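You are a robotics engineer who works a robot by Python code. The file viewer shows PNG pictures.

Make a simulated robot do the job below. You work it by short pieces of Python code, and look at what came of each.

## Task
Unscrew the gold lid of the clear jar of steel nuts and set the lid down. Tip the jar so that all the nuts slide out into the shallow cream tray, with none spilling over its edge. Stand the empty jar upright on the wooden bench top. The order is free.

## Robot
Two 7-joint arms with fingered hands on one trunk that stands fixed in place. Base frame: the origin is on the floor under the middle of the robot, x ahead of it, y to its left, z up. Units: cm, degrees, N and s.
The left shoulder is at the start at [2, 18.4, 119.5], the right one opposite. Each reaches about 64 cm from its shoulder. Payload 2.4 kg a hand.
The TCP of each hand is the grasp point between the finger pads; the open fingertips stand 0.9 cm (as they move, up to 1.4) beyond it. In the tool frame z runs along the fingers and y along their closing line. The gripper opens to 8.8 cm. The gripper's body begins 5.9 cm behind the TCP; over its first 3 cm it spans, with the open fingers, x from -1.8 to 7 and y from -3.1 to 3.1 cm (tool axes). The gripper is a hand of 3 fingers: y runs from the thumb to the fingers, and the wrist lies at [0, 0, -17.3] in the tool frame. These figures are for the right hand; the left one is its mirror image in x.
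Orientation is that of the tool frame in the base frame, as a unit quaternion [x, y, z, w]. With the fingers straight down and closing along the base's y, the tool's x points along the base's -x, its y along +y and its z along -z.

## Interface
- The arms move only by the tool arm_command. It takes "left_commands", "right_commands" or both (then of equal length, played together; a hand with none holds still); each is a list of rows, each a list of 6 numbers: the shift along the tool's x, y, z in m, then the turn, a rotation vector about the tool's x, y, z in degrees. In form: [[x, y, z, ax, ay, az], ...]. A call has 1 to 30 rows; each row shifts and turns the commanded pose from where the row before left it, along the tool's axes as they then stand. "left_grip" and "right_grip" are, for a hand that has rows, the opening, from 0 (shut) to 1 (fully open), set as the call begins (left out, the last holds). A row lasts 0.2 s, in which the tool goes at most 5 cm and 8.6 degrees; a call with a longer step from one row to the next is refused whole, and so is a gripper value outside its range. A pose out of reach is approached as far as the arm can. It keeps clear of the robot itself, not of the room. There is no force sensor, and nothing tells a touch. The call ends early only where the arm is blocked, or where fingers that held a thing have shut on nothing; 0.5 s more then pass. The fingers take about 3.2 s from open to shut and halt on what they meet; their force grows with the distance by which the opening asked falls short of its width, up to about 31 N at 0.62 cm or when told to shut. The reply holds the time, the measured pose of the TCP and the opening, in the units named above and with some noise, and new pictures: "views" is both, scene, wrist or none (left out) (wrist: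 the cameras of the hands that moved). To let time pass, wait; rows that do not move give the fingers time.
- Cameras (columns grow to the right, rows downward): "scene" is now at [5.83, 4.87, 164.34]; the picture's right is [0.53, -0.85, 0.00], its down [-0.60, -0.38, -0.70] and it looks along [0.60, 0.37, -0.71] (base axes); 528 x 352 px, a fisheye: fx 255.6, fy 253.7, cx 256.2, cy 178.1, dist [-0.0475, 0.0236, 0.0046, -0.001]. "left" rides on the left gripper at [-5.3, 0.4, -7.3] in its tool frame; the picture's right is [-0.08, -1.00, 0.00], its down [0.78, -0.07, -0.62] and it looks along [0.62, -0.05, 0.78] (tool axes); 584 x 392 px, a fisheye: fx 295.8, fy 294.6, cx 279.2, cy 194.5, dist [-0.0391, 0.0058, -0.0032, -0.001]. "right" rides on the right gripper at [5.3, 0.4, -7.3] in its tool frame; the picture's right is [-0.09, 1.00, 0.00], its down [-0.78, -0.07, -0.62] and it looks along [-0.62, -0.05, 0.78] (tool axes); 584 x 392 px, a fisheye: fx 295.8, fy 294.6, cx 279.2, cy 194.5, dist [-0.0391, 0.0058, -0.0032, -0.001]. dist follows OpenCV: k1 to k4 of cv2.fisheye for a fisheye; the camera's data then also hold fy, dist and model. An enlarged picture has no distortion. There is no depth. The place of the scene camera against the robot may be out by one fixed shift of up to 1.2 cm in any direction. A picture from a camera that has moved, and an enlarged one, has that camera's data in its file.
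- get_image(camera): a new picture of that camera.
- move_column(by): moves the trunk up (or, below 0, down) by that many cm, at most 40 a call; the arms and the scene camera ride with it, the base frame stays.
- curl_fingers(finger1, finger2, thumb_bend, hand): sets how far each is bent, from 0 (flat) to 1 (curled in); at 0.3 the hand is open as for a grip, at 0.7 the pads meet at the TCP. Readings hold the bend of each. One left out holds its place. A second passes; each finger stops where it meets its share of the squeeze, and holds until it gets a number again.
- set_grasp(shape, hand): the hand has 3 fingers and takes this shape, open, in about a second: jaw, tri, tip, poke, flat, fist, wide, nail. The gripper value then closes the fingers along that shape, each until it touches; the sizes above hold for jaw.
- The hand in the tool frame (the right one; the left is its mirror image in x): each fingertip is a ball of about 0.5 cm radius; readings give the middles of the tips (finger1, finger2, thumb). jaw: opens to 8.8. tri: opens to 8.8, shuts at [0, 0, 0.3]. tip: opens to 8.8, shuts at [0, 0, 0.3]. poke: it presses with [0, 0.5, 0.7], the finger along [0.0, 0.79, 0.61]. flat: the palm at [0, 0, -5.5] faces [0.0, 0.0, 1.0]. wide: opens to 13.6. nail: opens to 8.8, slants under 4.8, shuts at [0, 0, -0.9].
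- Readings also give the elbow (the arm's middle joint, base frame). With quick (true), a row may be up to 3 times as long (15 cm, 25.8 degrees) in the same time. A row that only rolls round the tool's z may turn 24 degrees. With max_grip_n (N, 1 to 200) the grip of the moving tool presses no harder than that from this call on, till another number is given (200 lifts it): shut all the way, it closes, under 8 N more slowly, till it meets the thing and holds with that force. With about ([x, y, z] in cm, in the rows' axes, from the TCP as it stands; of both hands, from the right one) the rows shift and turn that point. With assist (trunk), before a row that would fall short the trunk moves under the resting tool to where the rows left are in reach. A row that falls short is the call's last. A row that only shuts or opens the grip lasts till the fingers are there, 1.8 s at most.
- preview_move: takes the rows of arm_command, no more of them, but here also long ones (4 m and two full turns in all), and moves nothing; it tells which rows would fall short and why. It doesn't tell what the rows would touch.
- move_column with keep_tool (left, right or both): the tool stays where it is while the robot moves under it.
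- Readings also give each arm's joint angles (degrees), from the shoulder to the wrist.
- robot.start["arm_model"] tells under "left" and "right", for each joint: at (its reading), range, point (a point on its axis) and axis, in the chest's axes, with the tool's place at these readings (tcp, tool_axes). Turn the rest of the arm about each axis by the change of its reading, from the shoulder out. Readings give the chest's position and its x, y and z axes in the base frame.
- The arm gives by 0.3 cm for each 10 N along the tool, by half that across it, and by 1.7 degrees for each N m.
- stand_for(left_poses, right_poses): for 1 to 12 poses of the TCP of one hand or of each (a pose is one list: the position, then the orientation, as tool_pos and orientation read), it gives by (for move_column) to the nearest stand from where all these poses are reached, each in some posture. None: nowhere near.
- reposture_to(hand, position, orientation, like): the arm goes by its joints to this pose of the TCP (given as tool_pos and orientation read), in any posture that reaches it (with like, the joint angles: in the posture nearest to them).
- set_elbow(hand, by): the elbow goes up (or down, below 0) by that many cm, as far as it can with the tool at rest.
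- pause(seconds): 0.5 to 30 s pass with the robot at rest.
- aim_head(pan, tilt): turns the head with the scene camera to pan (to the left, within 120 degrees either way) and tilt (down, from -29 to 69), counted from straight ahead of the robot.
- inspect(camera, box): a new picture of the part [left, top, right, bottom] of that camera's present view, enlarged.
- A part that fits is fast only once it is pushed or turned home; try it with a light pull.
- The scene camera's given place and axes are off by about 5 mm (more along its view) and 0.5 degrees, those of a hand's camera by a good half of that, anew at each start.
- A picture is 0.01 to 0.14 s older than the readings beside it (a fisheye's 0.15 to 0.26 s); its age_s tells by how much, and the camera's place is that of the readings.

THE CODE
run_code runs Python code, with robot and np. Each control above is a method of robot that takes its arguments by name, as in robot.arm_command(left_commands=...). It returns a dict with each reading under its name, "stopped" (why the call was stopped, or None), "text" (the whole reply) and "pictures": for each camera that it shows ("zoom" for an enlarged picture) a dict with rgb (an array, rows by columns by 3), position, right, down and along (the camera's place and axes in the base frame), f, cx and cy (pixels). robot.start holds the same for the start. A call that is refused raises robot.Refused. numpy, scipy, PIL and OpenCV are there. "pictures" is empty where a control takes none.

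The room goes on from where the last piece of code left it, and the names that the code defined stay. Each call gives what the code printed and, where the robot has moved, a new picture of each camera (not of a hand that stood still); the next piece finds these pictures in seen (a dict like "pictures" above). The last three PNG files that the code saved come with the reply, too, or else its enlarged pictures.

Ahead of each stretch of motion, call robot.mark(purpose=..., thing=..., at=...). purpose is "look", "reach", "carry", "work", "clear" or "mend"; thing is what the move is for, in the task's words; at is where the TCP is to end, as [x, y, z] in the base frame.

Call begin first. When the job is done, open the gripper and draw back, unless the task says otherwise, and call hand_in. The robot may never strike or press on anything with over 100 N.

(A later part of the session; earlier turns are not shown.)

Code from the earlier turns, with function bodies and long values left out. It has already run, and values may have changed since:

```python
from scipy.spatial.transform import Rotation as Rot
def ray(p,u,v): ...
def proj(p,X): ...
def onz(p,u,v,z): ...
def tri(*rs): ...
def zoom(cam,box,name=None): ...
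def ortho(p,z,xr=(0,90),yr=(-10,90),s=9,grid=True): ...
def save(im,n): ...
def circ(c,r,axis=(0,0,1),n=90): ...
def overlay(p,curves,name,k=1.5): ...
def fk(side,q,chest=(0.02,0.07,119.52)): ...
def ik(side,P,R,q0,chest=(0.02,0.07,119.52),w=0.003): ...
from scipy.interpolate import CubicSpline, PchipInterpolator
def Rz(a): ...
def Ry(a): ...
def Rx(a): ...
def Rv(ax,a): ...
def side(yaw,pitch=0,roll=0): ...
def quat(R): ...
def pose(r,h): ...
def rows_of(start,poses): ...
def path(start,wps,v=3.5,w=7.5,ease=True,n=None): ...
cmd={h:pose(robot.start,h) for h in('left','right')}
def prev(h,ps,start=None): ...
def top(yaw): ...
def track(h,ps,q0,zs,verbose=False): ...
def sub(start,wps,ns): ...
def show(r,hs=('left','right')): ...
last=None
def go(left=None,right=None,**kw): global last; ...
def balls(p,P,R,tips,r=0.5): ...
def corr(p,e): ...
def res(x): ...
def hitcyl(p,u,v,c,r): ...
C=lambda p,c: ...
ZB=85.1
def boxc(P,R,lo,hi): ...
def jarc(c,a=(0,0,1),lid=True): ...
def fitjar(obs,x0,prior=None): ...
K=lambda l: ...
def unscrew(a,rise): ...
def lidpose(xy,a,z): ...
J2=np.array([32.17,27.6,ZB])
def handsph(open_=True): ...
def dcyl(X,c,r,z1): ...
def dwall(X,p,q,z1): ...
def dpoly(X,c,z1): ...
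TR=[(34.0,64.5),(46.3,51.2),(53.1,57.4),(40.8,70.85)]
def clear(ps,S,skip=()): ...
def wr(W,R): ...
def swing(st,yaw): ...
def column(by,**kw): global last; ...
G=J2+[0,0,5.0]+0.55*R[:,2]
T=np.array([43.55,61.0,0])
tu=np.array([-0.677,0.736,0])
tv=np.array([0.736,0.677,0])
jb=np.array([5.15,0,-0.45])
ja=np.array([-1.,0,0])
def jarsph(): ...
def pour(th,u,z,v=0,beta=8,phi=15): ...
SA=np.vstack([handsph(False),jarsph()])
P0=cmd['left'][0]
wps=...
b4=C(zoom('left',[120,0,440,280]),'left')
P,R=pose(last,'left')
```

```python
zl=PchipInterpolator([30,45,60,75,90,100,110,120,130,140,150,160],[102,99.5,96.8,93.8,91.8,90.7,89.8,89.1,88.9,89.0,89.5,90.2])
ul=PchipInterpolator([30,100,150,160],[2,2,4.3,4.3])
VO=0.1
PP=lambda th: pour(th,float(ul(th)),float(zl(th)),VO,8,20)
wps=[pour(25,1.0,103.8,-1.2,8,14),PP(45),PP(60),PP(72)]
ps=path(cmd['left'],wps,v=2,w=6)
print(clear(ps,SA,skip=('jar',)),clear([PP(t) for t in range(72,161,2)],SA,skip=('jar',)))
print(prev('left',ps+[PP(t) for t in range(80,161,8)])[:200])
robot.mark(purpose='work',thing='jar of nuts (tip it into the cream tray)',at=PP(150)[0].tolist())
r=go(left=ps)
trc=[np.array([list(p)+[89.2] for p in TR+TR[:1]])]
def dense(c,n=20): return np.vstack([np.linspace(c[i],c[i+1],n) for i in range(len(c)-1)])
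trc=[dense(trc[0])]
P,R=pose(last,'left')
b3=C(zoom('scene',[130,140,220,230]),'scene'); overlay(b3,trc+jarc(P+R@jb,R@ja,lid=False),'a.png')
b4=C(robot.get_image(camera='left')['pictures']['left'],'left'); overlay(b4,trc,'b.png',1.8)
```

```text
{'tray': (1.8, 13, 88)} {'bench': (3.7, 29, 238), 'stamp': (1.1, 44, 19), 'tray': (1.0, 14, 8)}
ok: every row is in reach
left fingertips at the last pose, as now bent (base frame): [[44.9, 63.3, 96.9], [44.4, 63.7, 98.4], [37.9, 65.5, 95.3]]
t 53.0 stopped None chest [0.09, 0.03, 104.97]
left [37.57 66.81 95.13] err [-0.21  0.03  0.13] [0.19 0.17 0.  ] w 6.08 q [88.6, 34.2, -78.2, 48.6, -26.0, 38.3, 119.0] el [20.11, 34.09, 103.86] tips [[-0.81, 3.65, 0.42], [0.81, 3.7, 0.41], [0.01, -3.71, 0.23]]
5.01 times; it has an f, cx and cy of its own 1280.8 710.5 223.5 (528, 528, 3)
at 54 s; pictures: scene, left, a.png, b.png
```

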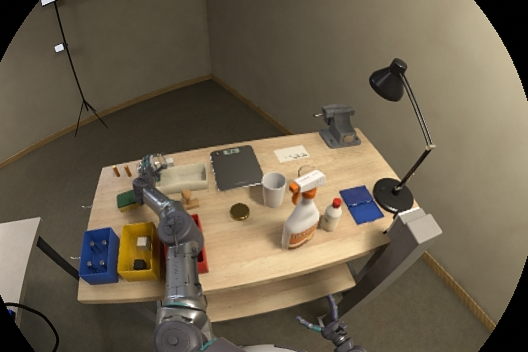

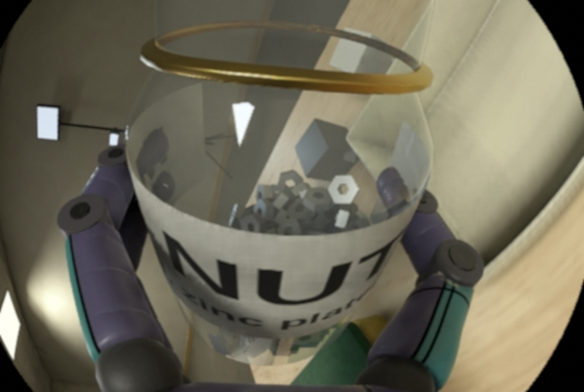

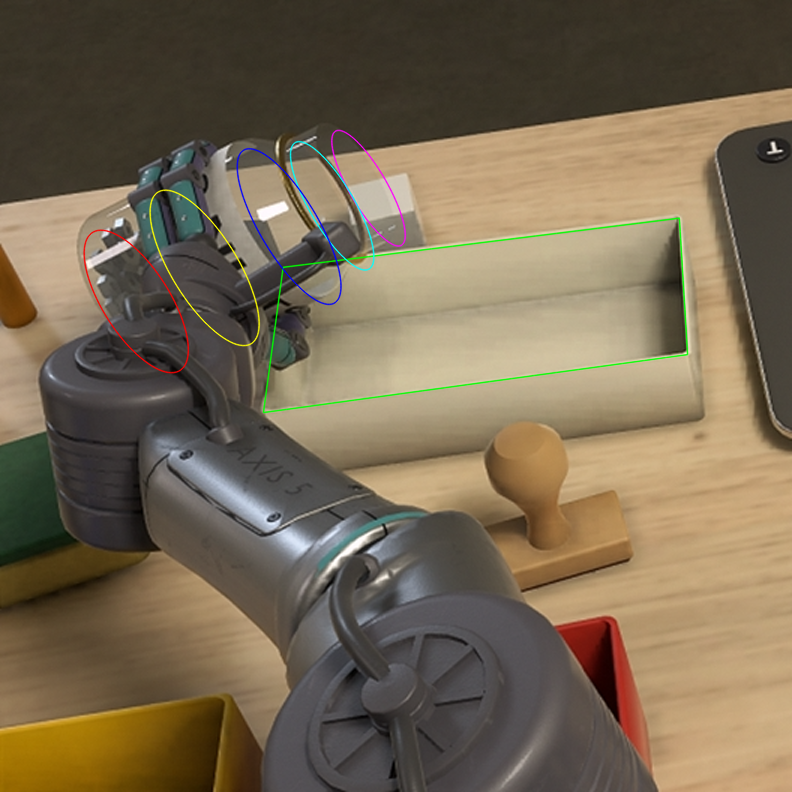

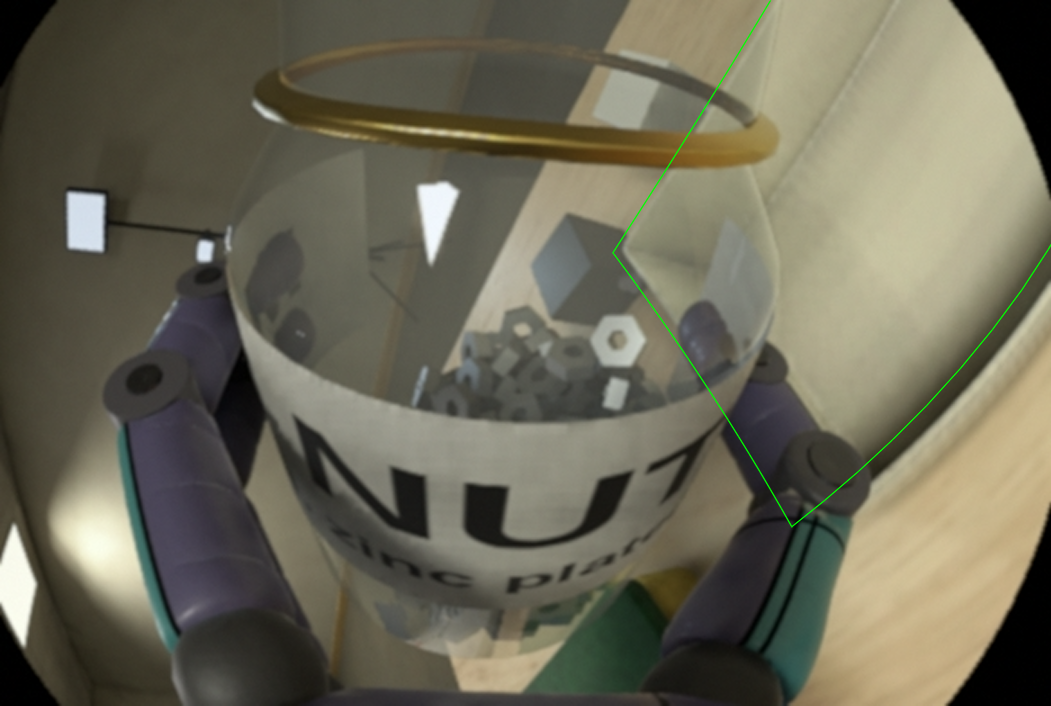

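```python
r=robot.set_elbow(hand='left',by=5); last=r; show(r,['left'])
def look():
    P,R=pose(last,'left')
    b3=C(zoom('scene',[135,140,225,230]),'scene'); overlay(b3,[],'a.png')
    b4=C(zoom('left',[300,0,500,150]),'left'); overlay(b4,[],'b.png')
r=go(left=[PP(t) for t in [75,78,81,84,87,90,92,94,96,98,100,102,104]])
look()
```

```text
t 54.6 stopped None chest [0.07, 0.04, 104.92]
left [37.56 66.82 95.13] err [-0.22  0.04  0.13] [ 0.11  0.05 -0.2 ] w 6.08 q [107.4, 41.3, -50.8, 48.6, -41.8, 28.2, 92.3] el [18.38, 35.84, 108.48] tips [[-0.81, 3.65, 0.42], [0.81, 3.7, 0.41], [0.01, -3.71, 0.23]]
t 57.7 stopped None chest [0.09, 0.03, 104.92]
left [38.66 65.9  94.25] err [-0.09 -0.09  0.1 ] [-0.08 -0.02 -0.15] w 6.07 q [96.5, 30.3, -63.1, 49.8, -30.1, 18.1, 74.4] el [21.38, 32.65, 105.86] tips [[-0.81, 3.65, 0.42], [0.81, 3.7, 0.41], [0.01, -3.71, 0.23]]
5.09 times; it has an f, cx and cy of its own 1302.2 687.8 223.5 (528, 528, 3)
1.64 times; it has an f, cx and cy of its own 485.9 -34.7 602.4 (584, 584, 3)
at 58 s; pictures: scene, left, a.png, b.png
```

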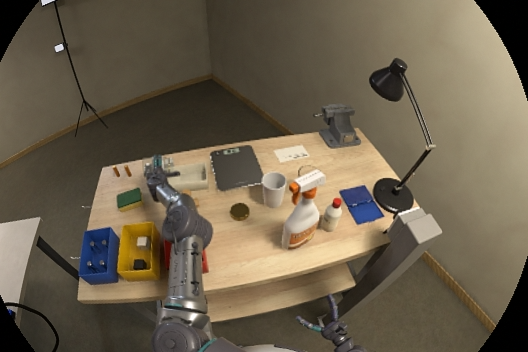

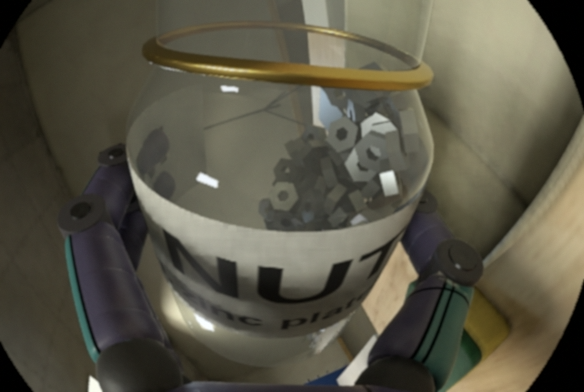

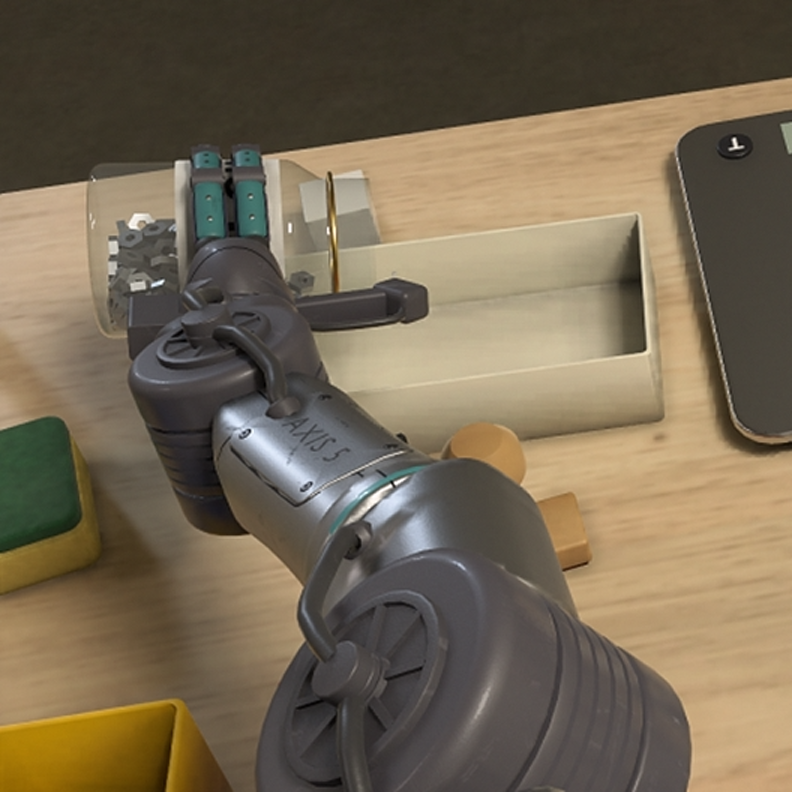

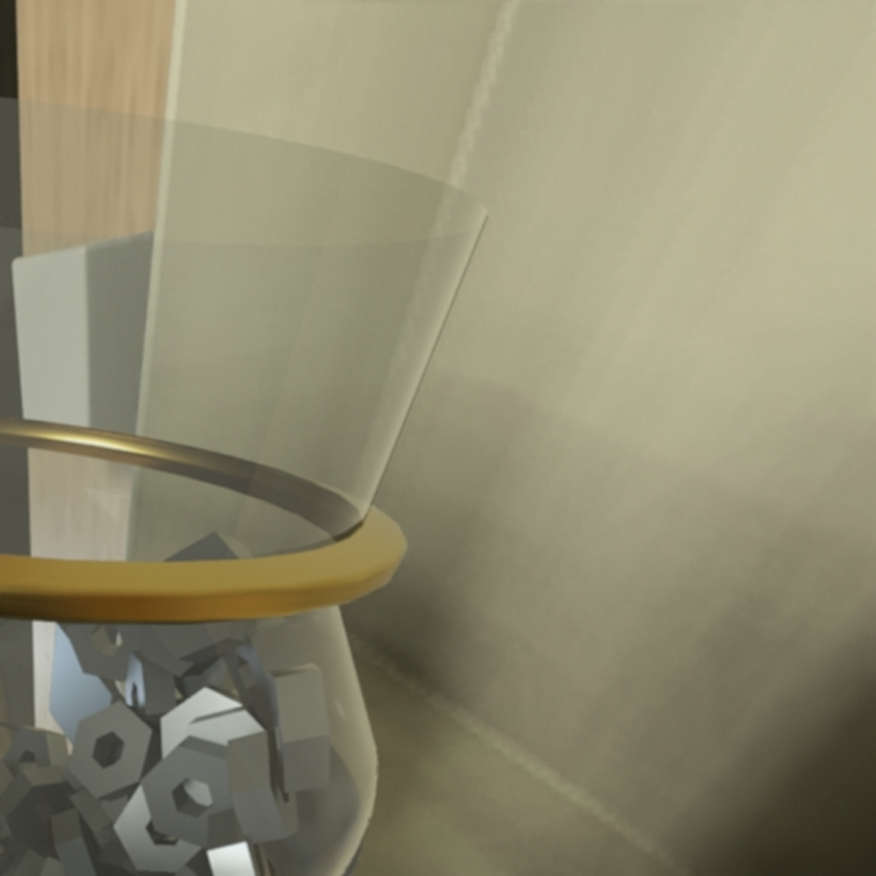

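```python
r=go(left=[PP(t) for t in np.linspace(104,124,14)[1:]])
look()
```

```text
t 63.8 stopped None chest [0.09, 0.02, 104.92]
left [39.19 65.62 94.39] err [-0.1  -0.11  0.13] [-0.14 -0.27  0.1 ] w 6.07 q [89.9, 26.1, -71.2, 47.8, -29.0, 10.4, 67.9] el [22.26, 31.38, 104.12] tips [[-0.81, 3.65, 0.42], [0.81, 3.7, 0.41], [0.01, -3.71, 0.23]]
5.09 times; it has an f, cx and cy of its own 1302.2 687.8 223.5 (528, 528, 3)
1.64 times; it has an f, cx and cy of its own 485.9 -34.7 602.4 (584, 584, 3)
at 64 s; pictures: scene, left, a.png, b.png
```

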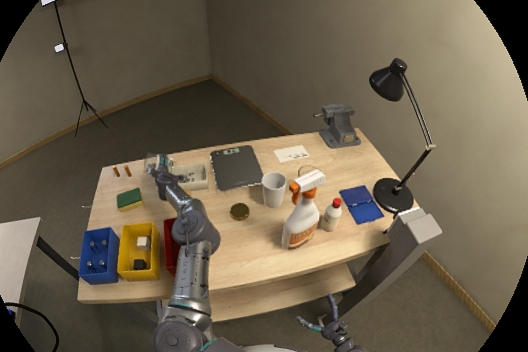

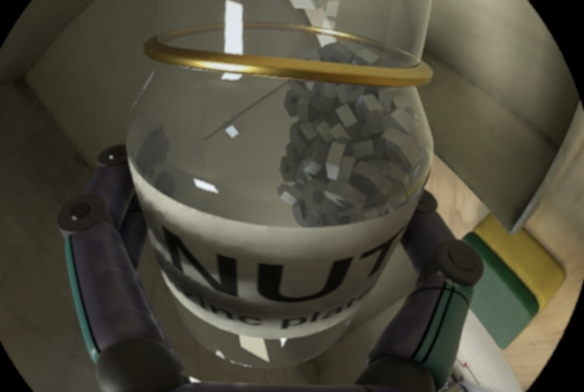

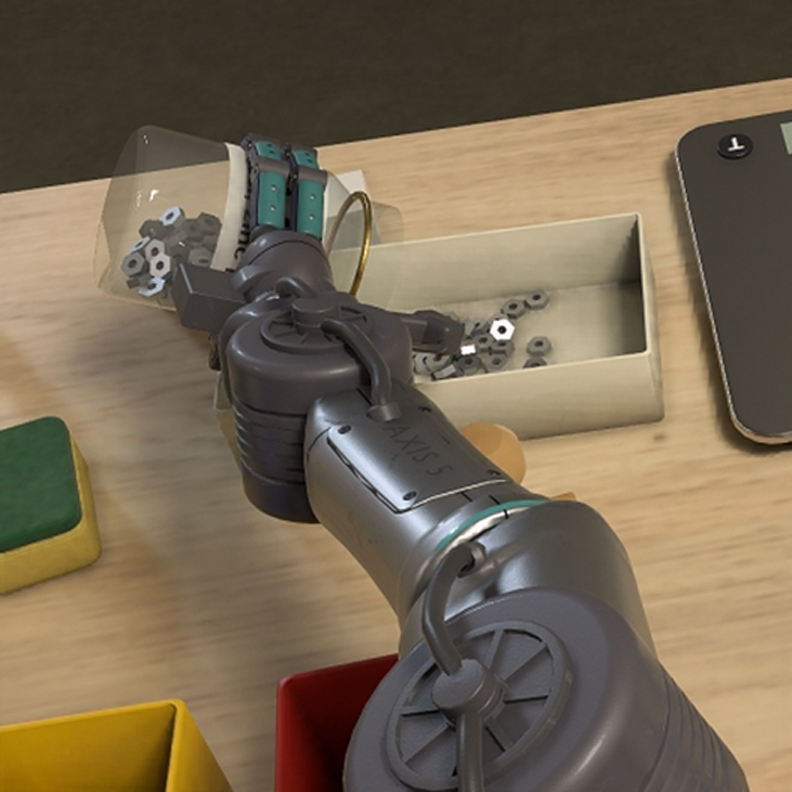

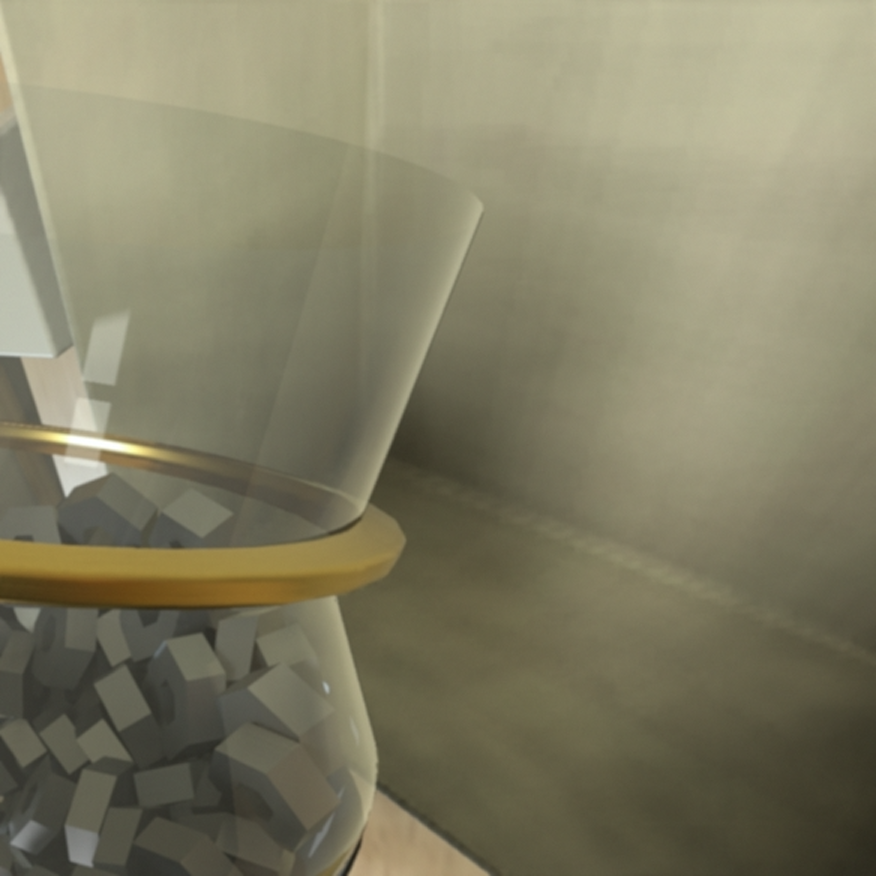

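```python
r=go(left=[PP(t) for t in np.linspace(124,142,14)[1:]])
look()
b2=C(zoom('right',[170,0,290,50]),'right'); overlay(b2,[],'c.png')
```

```text
t 69.6 stopped None chest [0.08, 0.01, 104.92]
left [39.88 65.31 95.28] err [-0.07 -0.07  0.21] [0.16 0.08 0.1 ] w 6.06 q [86.4, 24.0, -75.8, 44.9, -33.2, 2.2, 62.3] el [22.63, 30.56, 103.0] tips [[-0.81, 3.65, 0.42], [0.81, 3.7, 0.41], [0.01, -3.71, 0.23]]
5.09 times; it has an f, cx and cy of its own 1302.2 687.8 223.5 (528, 528, 3)
1.64 times; it has an f, cx and cy of its own 485.9 -34.7 602.4 (584, 584, 3)
3.79 times; it has an f, cx and cy of its own 1121.9 534.5 1073.0 (584, 584, 3)
at 71 s; pictures: scene, left, a.png, b.png, c.png
```

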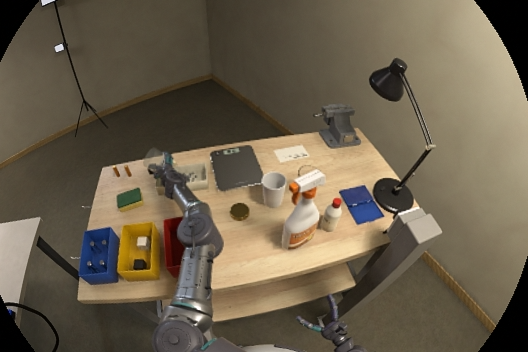

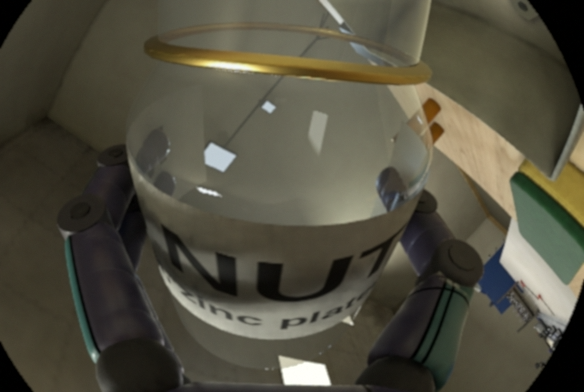

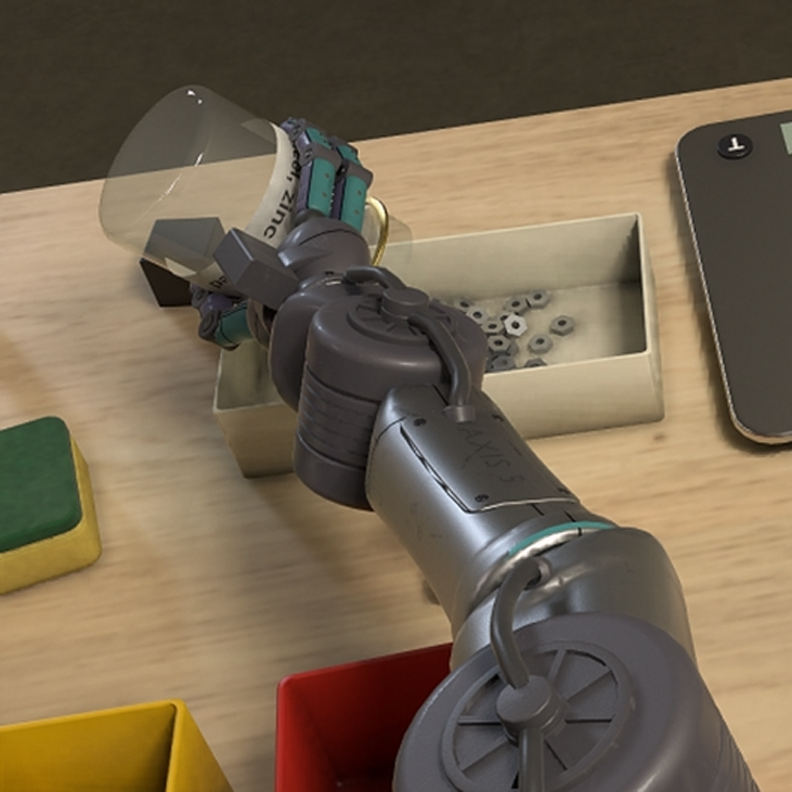

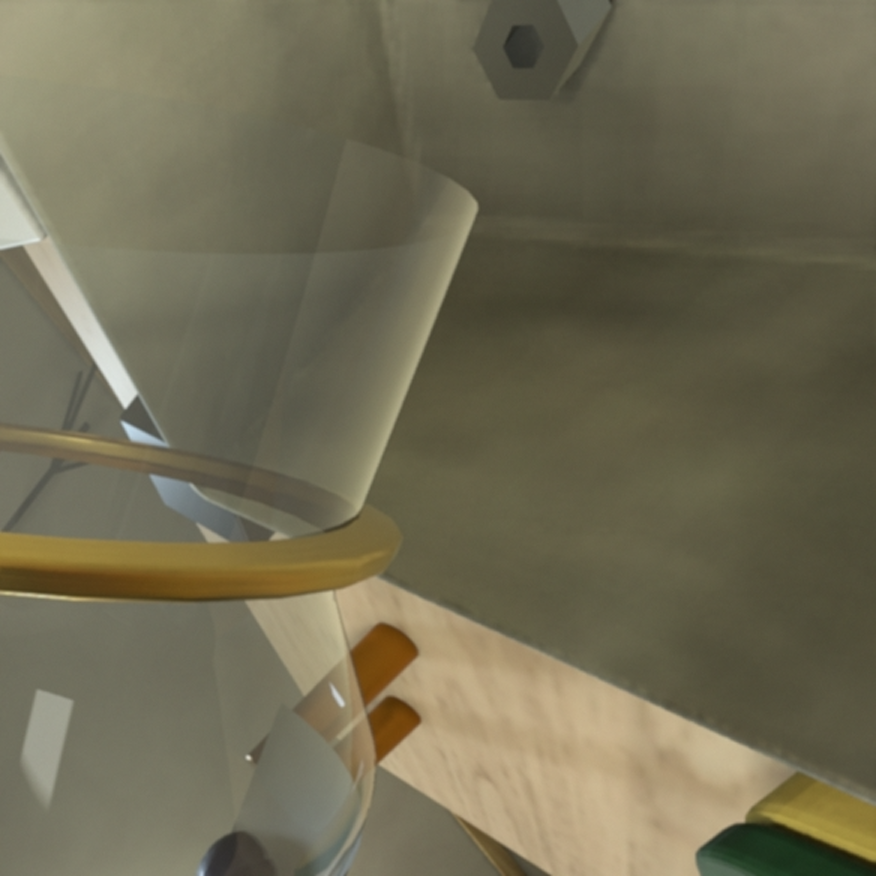

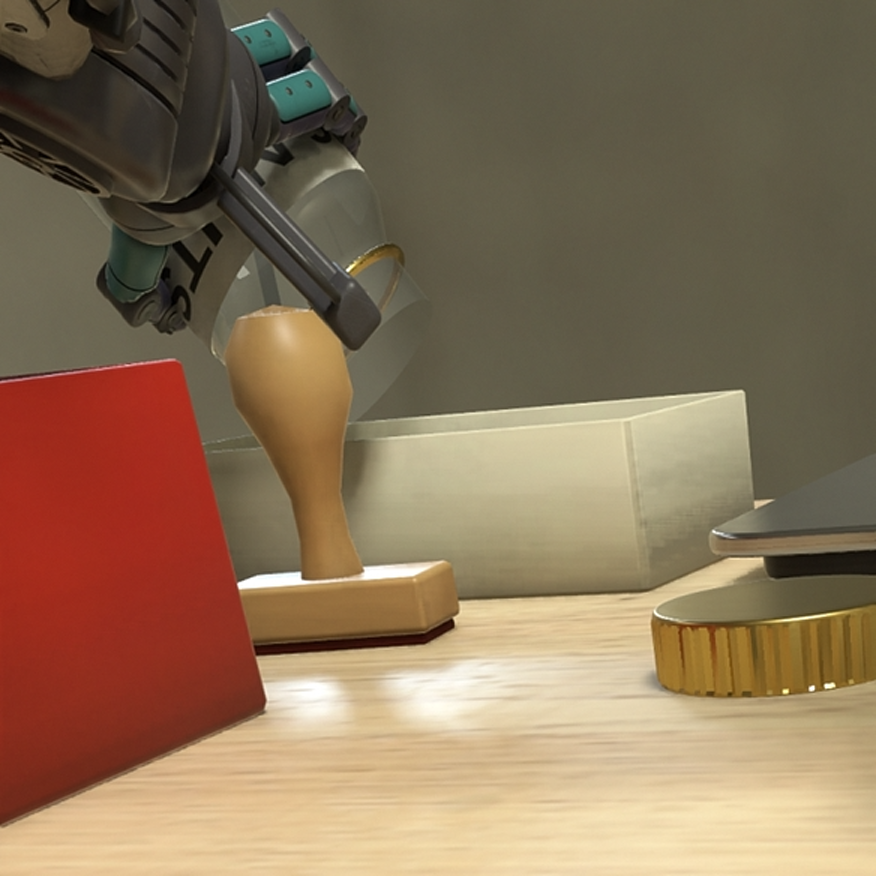

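```python
J3=np.array([35.2,32.8,ZB]); R3=side(35); G3=J3+[0,0,5.0]+0.5*R3[:,2]
wps=[pour(115,2.5,92.5,0,8,20),pour(70,1,101,-1.5,6,14),(np.array([39.5,55,102]),side(43,0,25)),(np.array([39.5,44,100]),side(38,0,2)),(G3+[1.2,2.5,6],R3),(G3+[0,0,1.2],R3)]
ps=path(cmd['left'],wps,v=3,w=8.2)
print(len(ps),clear(path(cmd['left'],wps,n=80),SA,skip=('jar',)))
print(prev('left',ps[::2]+[ps[-1],(G3,R3),(G3-3*R3[:,2],R3)]))
```

```text
25 {'lid': (1.9, 78, 67), 'bench': (1.0, 79, 43), 'red': (2.3, 72, 19), 'stamp': (1.8, 0, 19), 'tray': (1.8, 0, 22)}
ok: every row is in reach
left fingertips at the last pose, as now bent (base frame): [[31.2, 34.5, 91.0], [31.2, 34.5, 89.4], [35.3, 28.4, 90.2]]
at 71 s; pictures: scene
```

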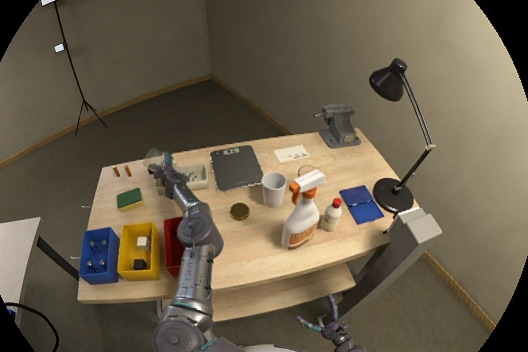

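```python
robot.mark(purpose='carry',thing='empty jar',at=G3.tolist())
r=go(left=ps[:17])
b3=C(zoom('scene',[140,125,240,225]),'scene'); overlay(b3,[],'a.png')
b2=C(zoom('right',[150,0,290,10]),'right'); overlay(b2,[],'c.png')
```

```text
t 74.5 stopped None chest [0.11, -0.01, 104.86]
left [ 39.47  50.52 101.69] err [-0.03 -0.27  0.14] [-0.18  0.05 -0.04] w 6.06 q [138.2, 21.8, -35.0, 105.2, 1.6, 60.3, 82.6] el [17.96, 28.65, 119.74] tips [[-0.81, 3.65, 0.42], [0.81, 3.7, 0.41], [0.01, -3.71, 0.23]]
4.70 times; it has an f, cx and cy of its own 1201.9 604.1 280.7 (528, 528, 3)
3.16 times; it has an f, cx and cy of its own 934.3 542.7 1047.3 (584, 584, 3)
at 75 s; pictures: scene, left, a.png, c.png
```

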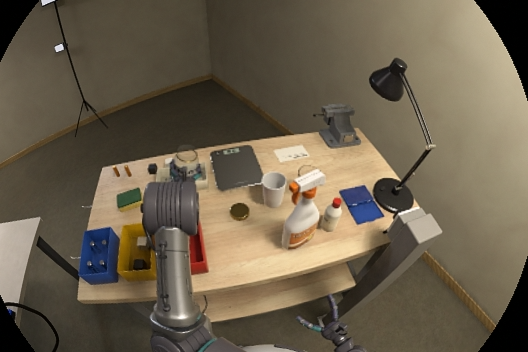

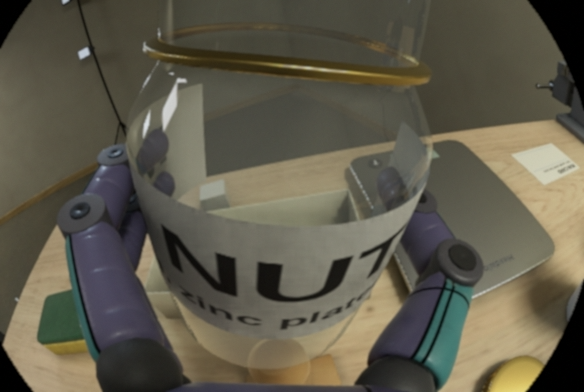

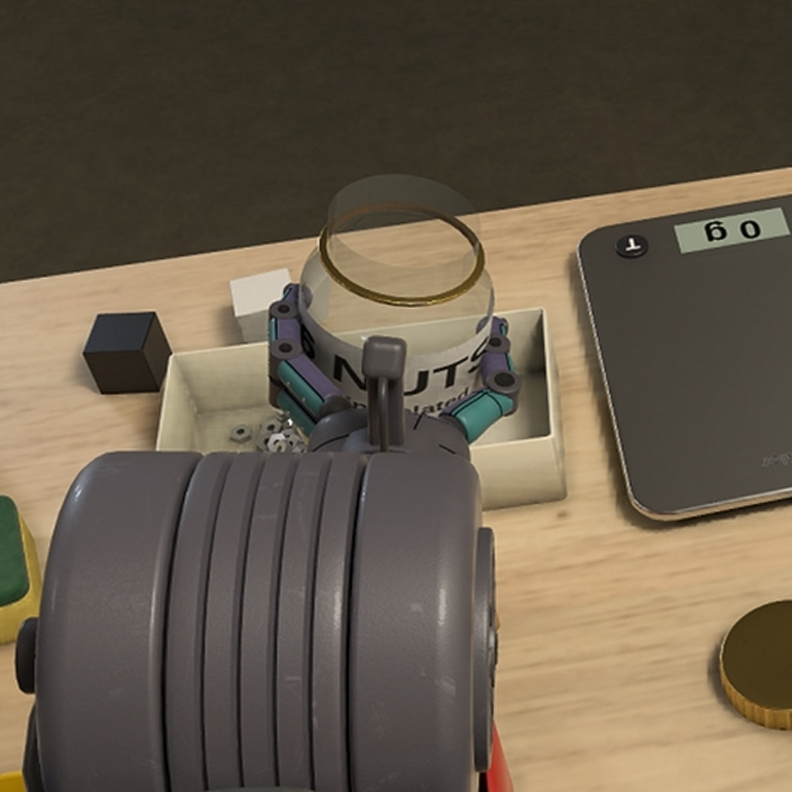

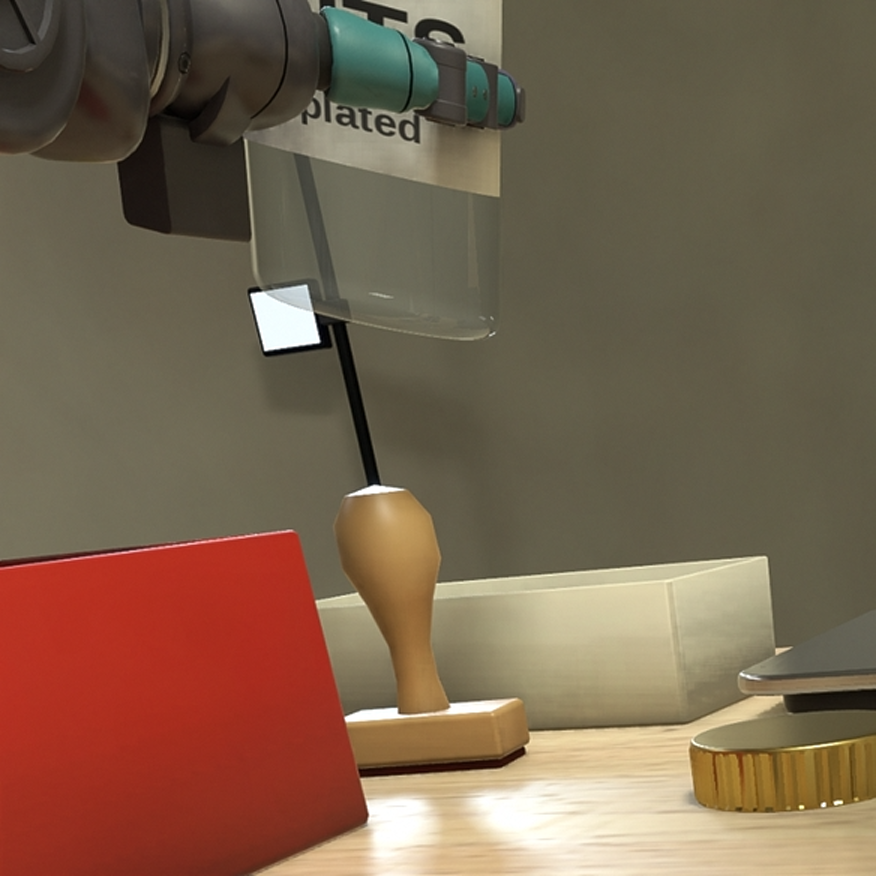

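```python
R3=side(40); G3=J3+[0,0,5.0]+0.5*R3[:,2]
wps=[(np.array([39.3,43.5,100]),side(40,0,2)),(G3+[1.0,2.0,6],R3),(G3+[0,0,1.4],R3)]
ps=path(cmd['left'],wps,v=2.8)+[(G3+[0,0,0.7],R3),(G3+[0,0,0.3],R3),(G3,R3)]
print(clear(ps,SA,skip=('jar',)), prev('left',ps+[(G3-3*R3[:,2],R3)])[:100])
r=go(left=ps)
b2=C(zoom('right',[150,0,290,90]),'right'); overlay(b2,jarc(J3,lid=False),'c.png')
```

```text
{'lid': (2.0, 9, 67), 'bench': (0.0, 11, 25), 'red': (3.3, 7, 6), 'stamp': (3.3, 1, 46)} ok: every row is in reach
left fingertips at the last pose, as now bent (base frame): [[31.1, 34.2, 
t 77.2 stopped None chest [0.11, -0.02, 104.89]
left [35.38 33.02 90.2 ] err [-0.2 -0.1  0.1] [-0.02  0.02  0.18] w 6.06 q [114.7, 11.9, -2.4, 127.4, 29.0, 102.9, 93.9] el [24.59, 23.67, 112.33] tips [[-0.81, 3.65, 0.42], [0.81, 3.7, 0.41], [0.01, -3.71, 0.23]]
3.16 times; it has an f, cx and cy of its own 934.3 542.7 876.2 (584, 584, 3)
at 77 s; pictures: scene, left, c.png
```

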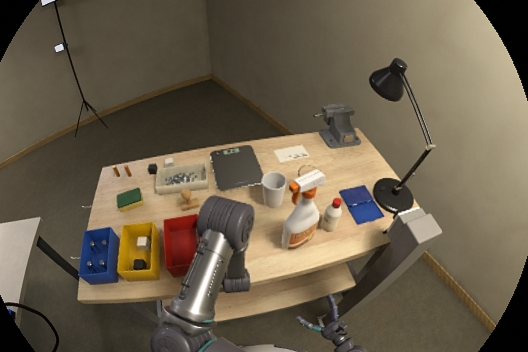

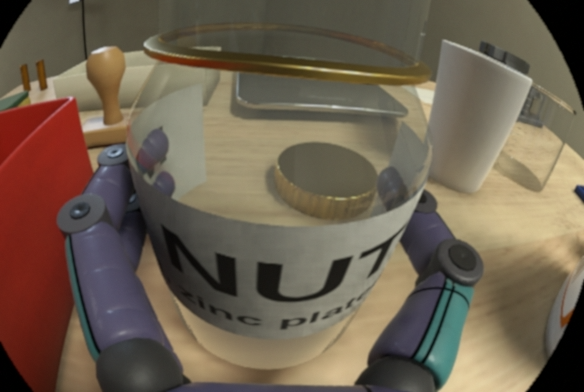

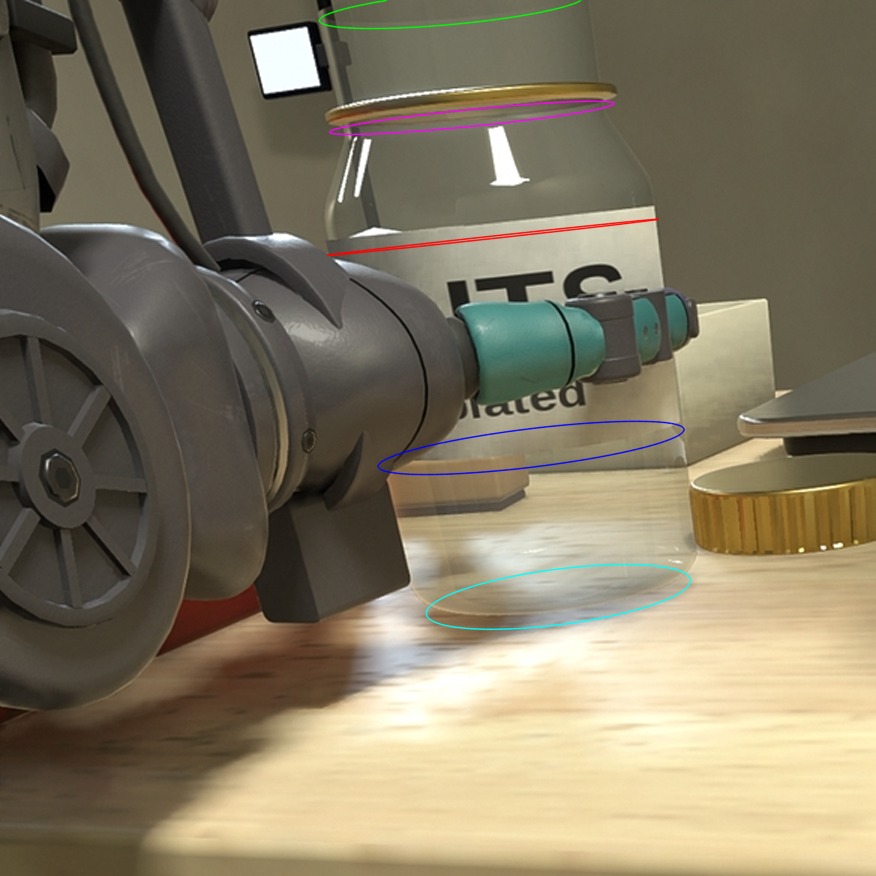

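```python
for back in (5,4,3):
    psb=path(cmd['left'],[(G3-back*R3[:,2],R3)],v=1.6); t=prev('left',psb); print(back,t[:80])
    if t.startswith('ok'): break
robot.mark(purpose='clear',thing='empty jar',at=(psb[-1][0]+[0,0,15]).tolist())
r=go(left=[cmd['left']]*6+psb,left_grip=1.0)
r=column(15)
b3=C(zoom('scene',[150,165,235,250]),'scene'); overlay(b3,[],'a.png')
b4=C(zoom('scene',[95,130,400,325]),'scene'); overlay(b4,[],'b.png',2)
b2=C(zoom('right',[180,55,320,190]),'right'); overlay(b2,[],'c.png')
```

```text
5 ok: every row is in reach
left fingertips at the last pose, as now bent (base fr
t 81.0 stopped None chest [-0.04, 0.01, 105.09]
left [31.37 29.88 90.36] err [-0.38 -0.03  0.26] [-0.02  0.02  0.18] w 8.71 q [111.8, 3.4, 0.6, 136.6, 40.2, 110.7, 104.2] el [25.4, 19.94, 111.52] tips [[-0.87, 4.85, 0.27], [0.74, 4.9, 0.41], [0.02, -5.09, 0.21]]
t 83.4 stopped None chest [-0.06, 0.0, 120.16]
left [ 31.44  29.77 105.42] err [-0.31 -0.14  0.25] [-0.02  0.08  0.03] w 8.71 q [111.7, 3.3, 0.8, 136.6, 40.3, 110.8, 104.2] el [25.11, 19.8, 126.45] tips [[-0.87, 4.85, 0.27], [0.74, 4.9, 0.41], [0.02, -5.09, 0.21]]
right [ 26.55   1.72 102.14] err [ 0.05 -0.28 -0.05] [-0.18 -0.25  0.06] w 8.67 q [52.8, 48.5, 78.8, 128.0, -70.4, 27.6, 28.6] el [15.77, -34.61, 108.71] tips [[0.86, 4.93, 0.39], [-0.8, 4.89, 0.26], [0.04, -4.97, 0.2]]
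5.48 times; it has an f, cx and cy of its own 1401.1 644.5 82.6 (528, 528, 3)
1.26 times; it has an f, cx and cy of its own 323.3 284.5 169.9 (528, 528, 3)
3.67 times; it has an f, cx and cy of its own 1086.5 418.5 595.5 (584, 584, 3)
at 83 s; pictures: scene, right, left, a.png, b.png, c.png
```

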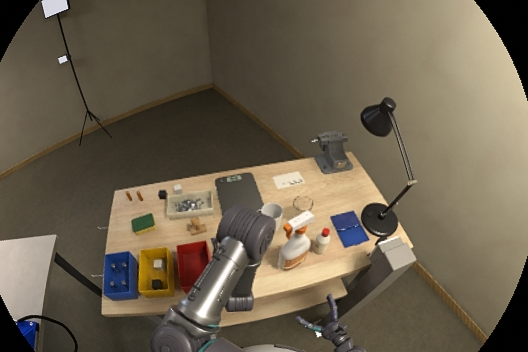

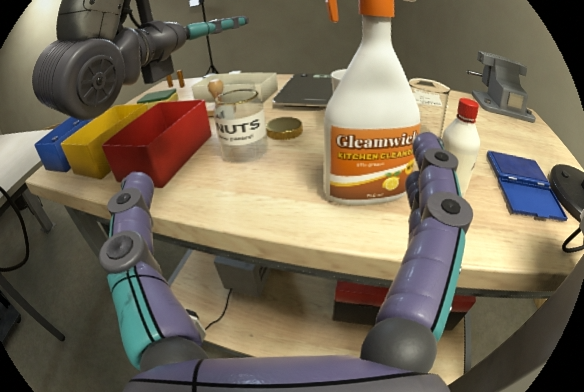

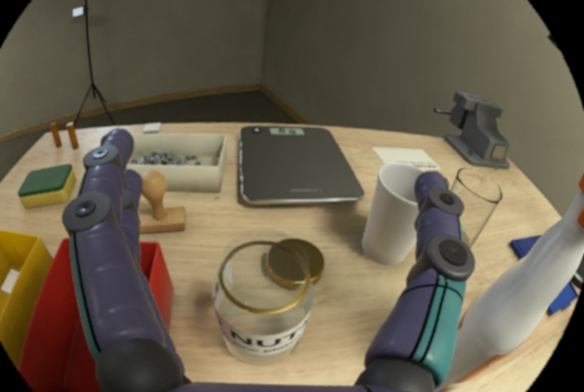

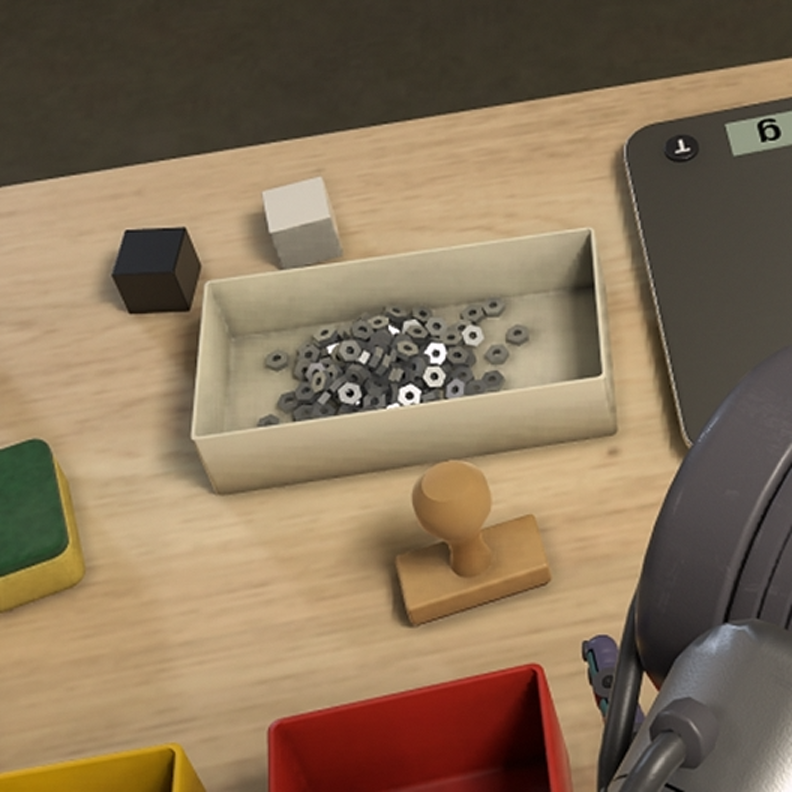

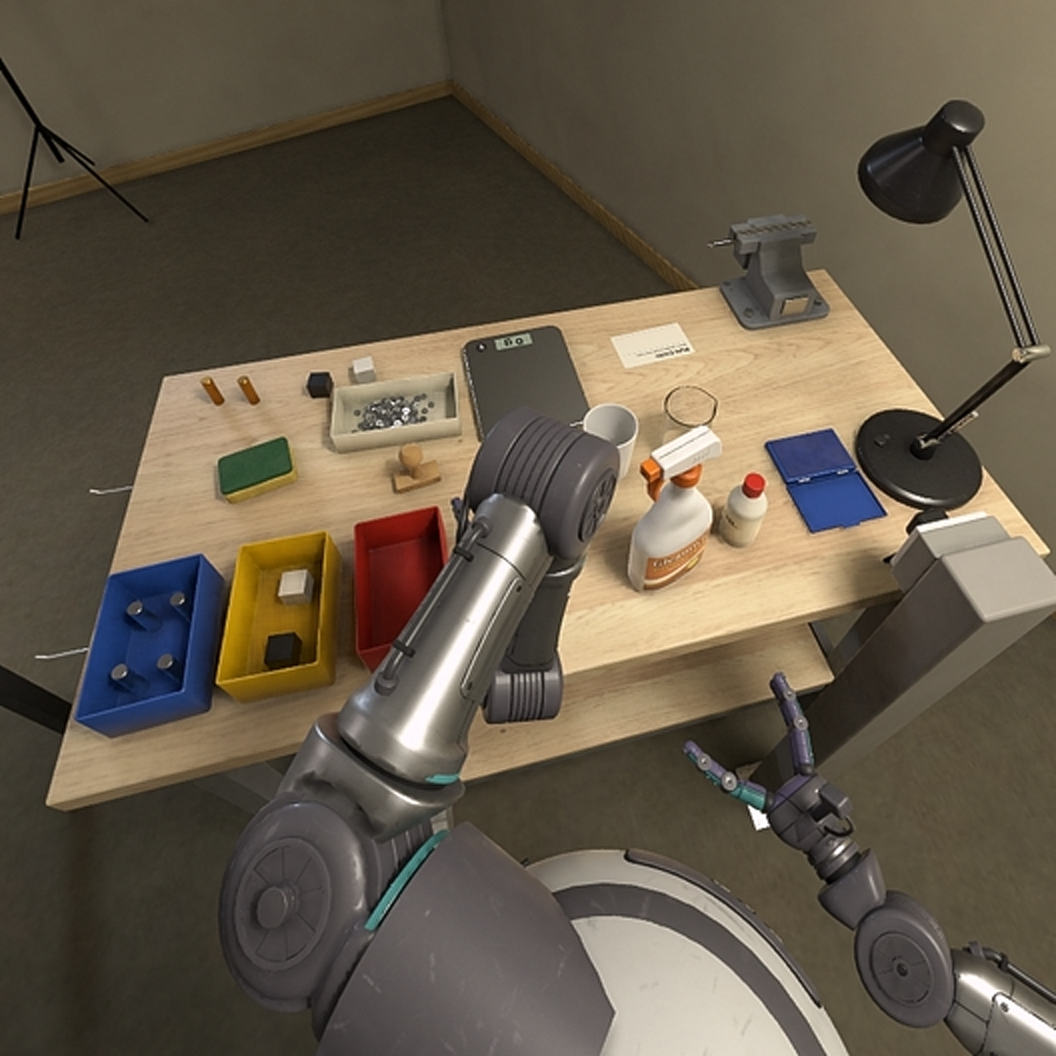

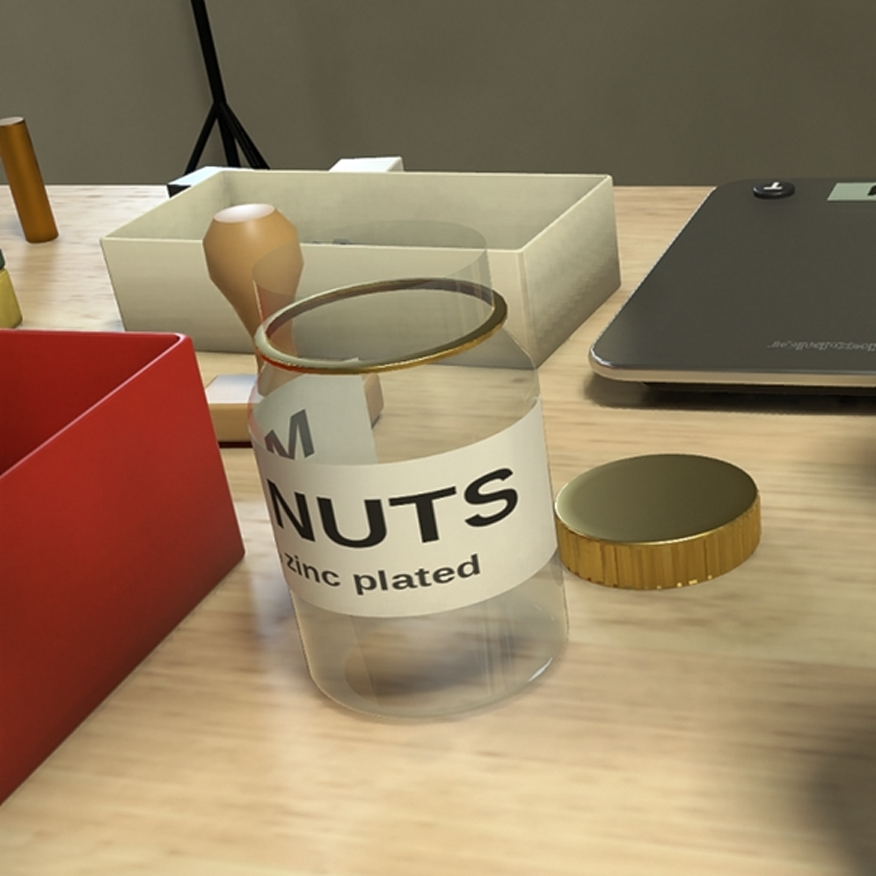

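Request:
hand_in()

```text
Handed in.
```

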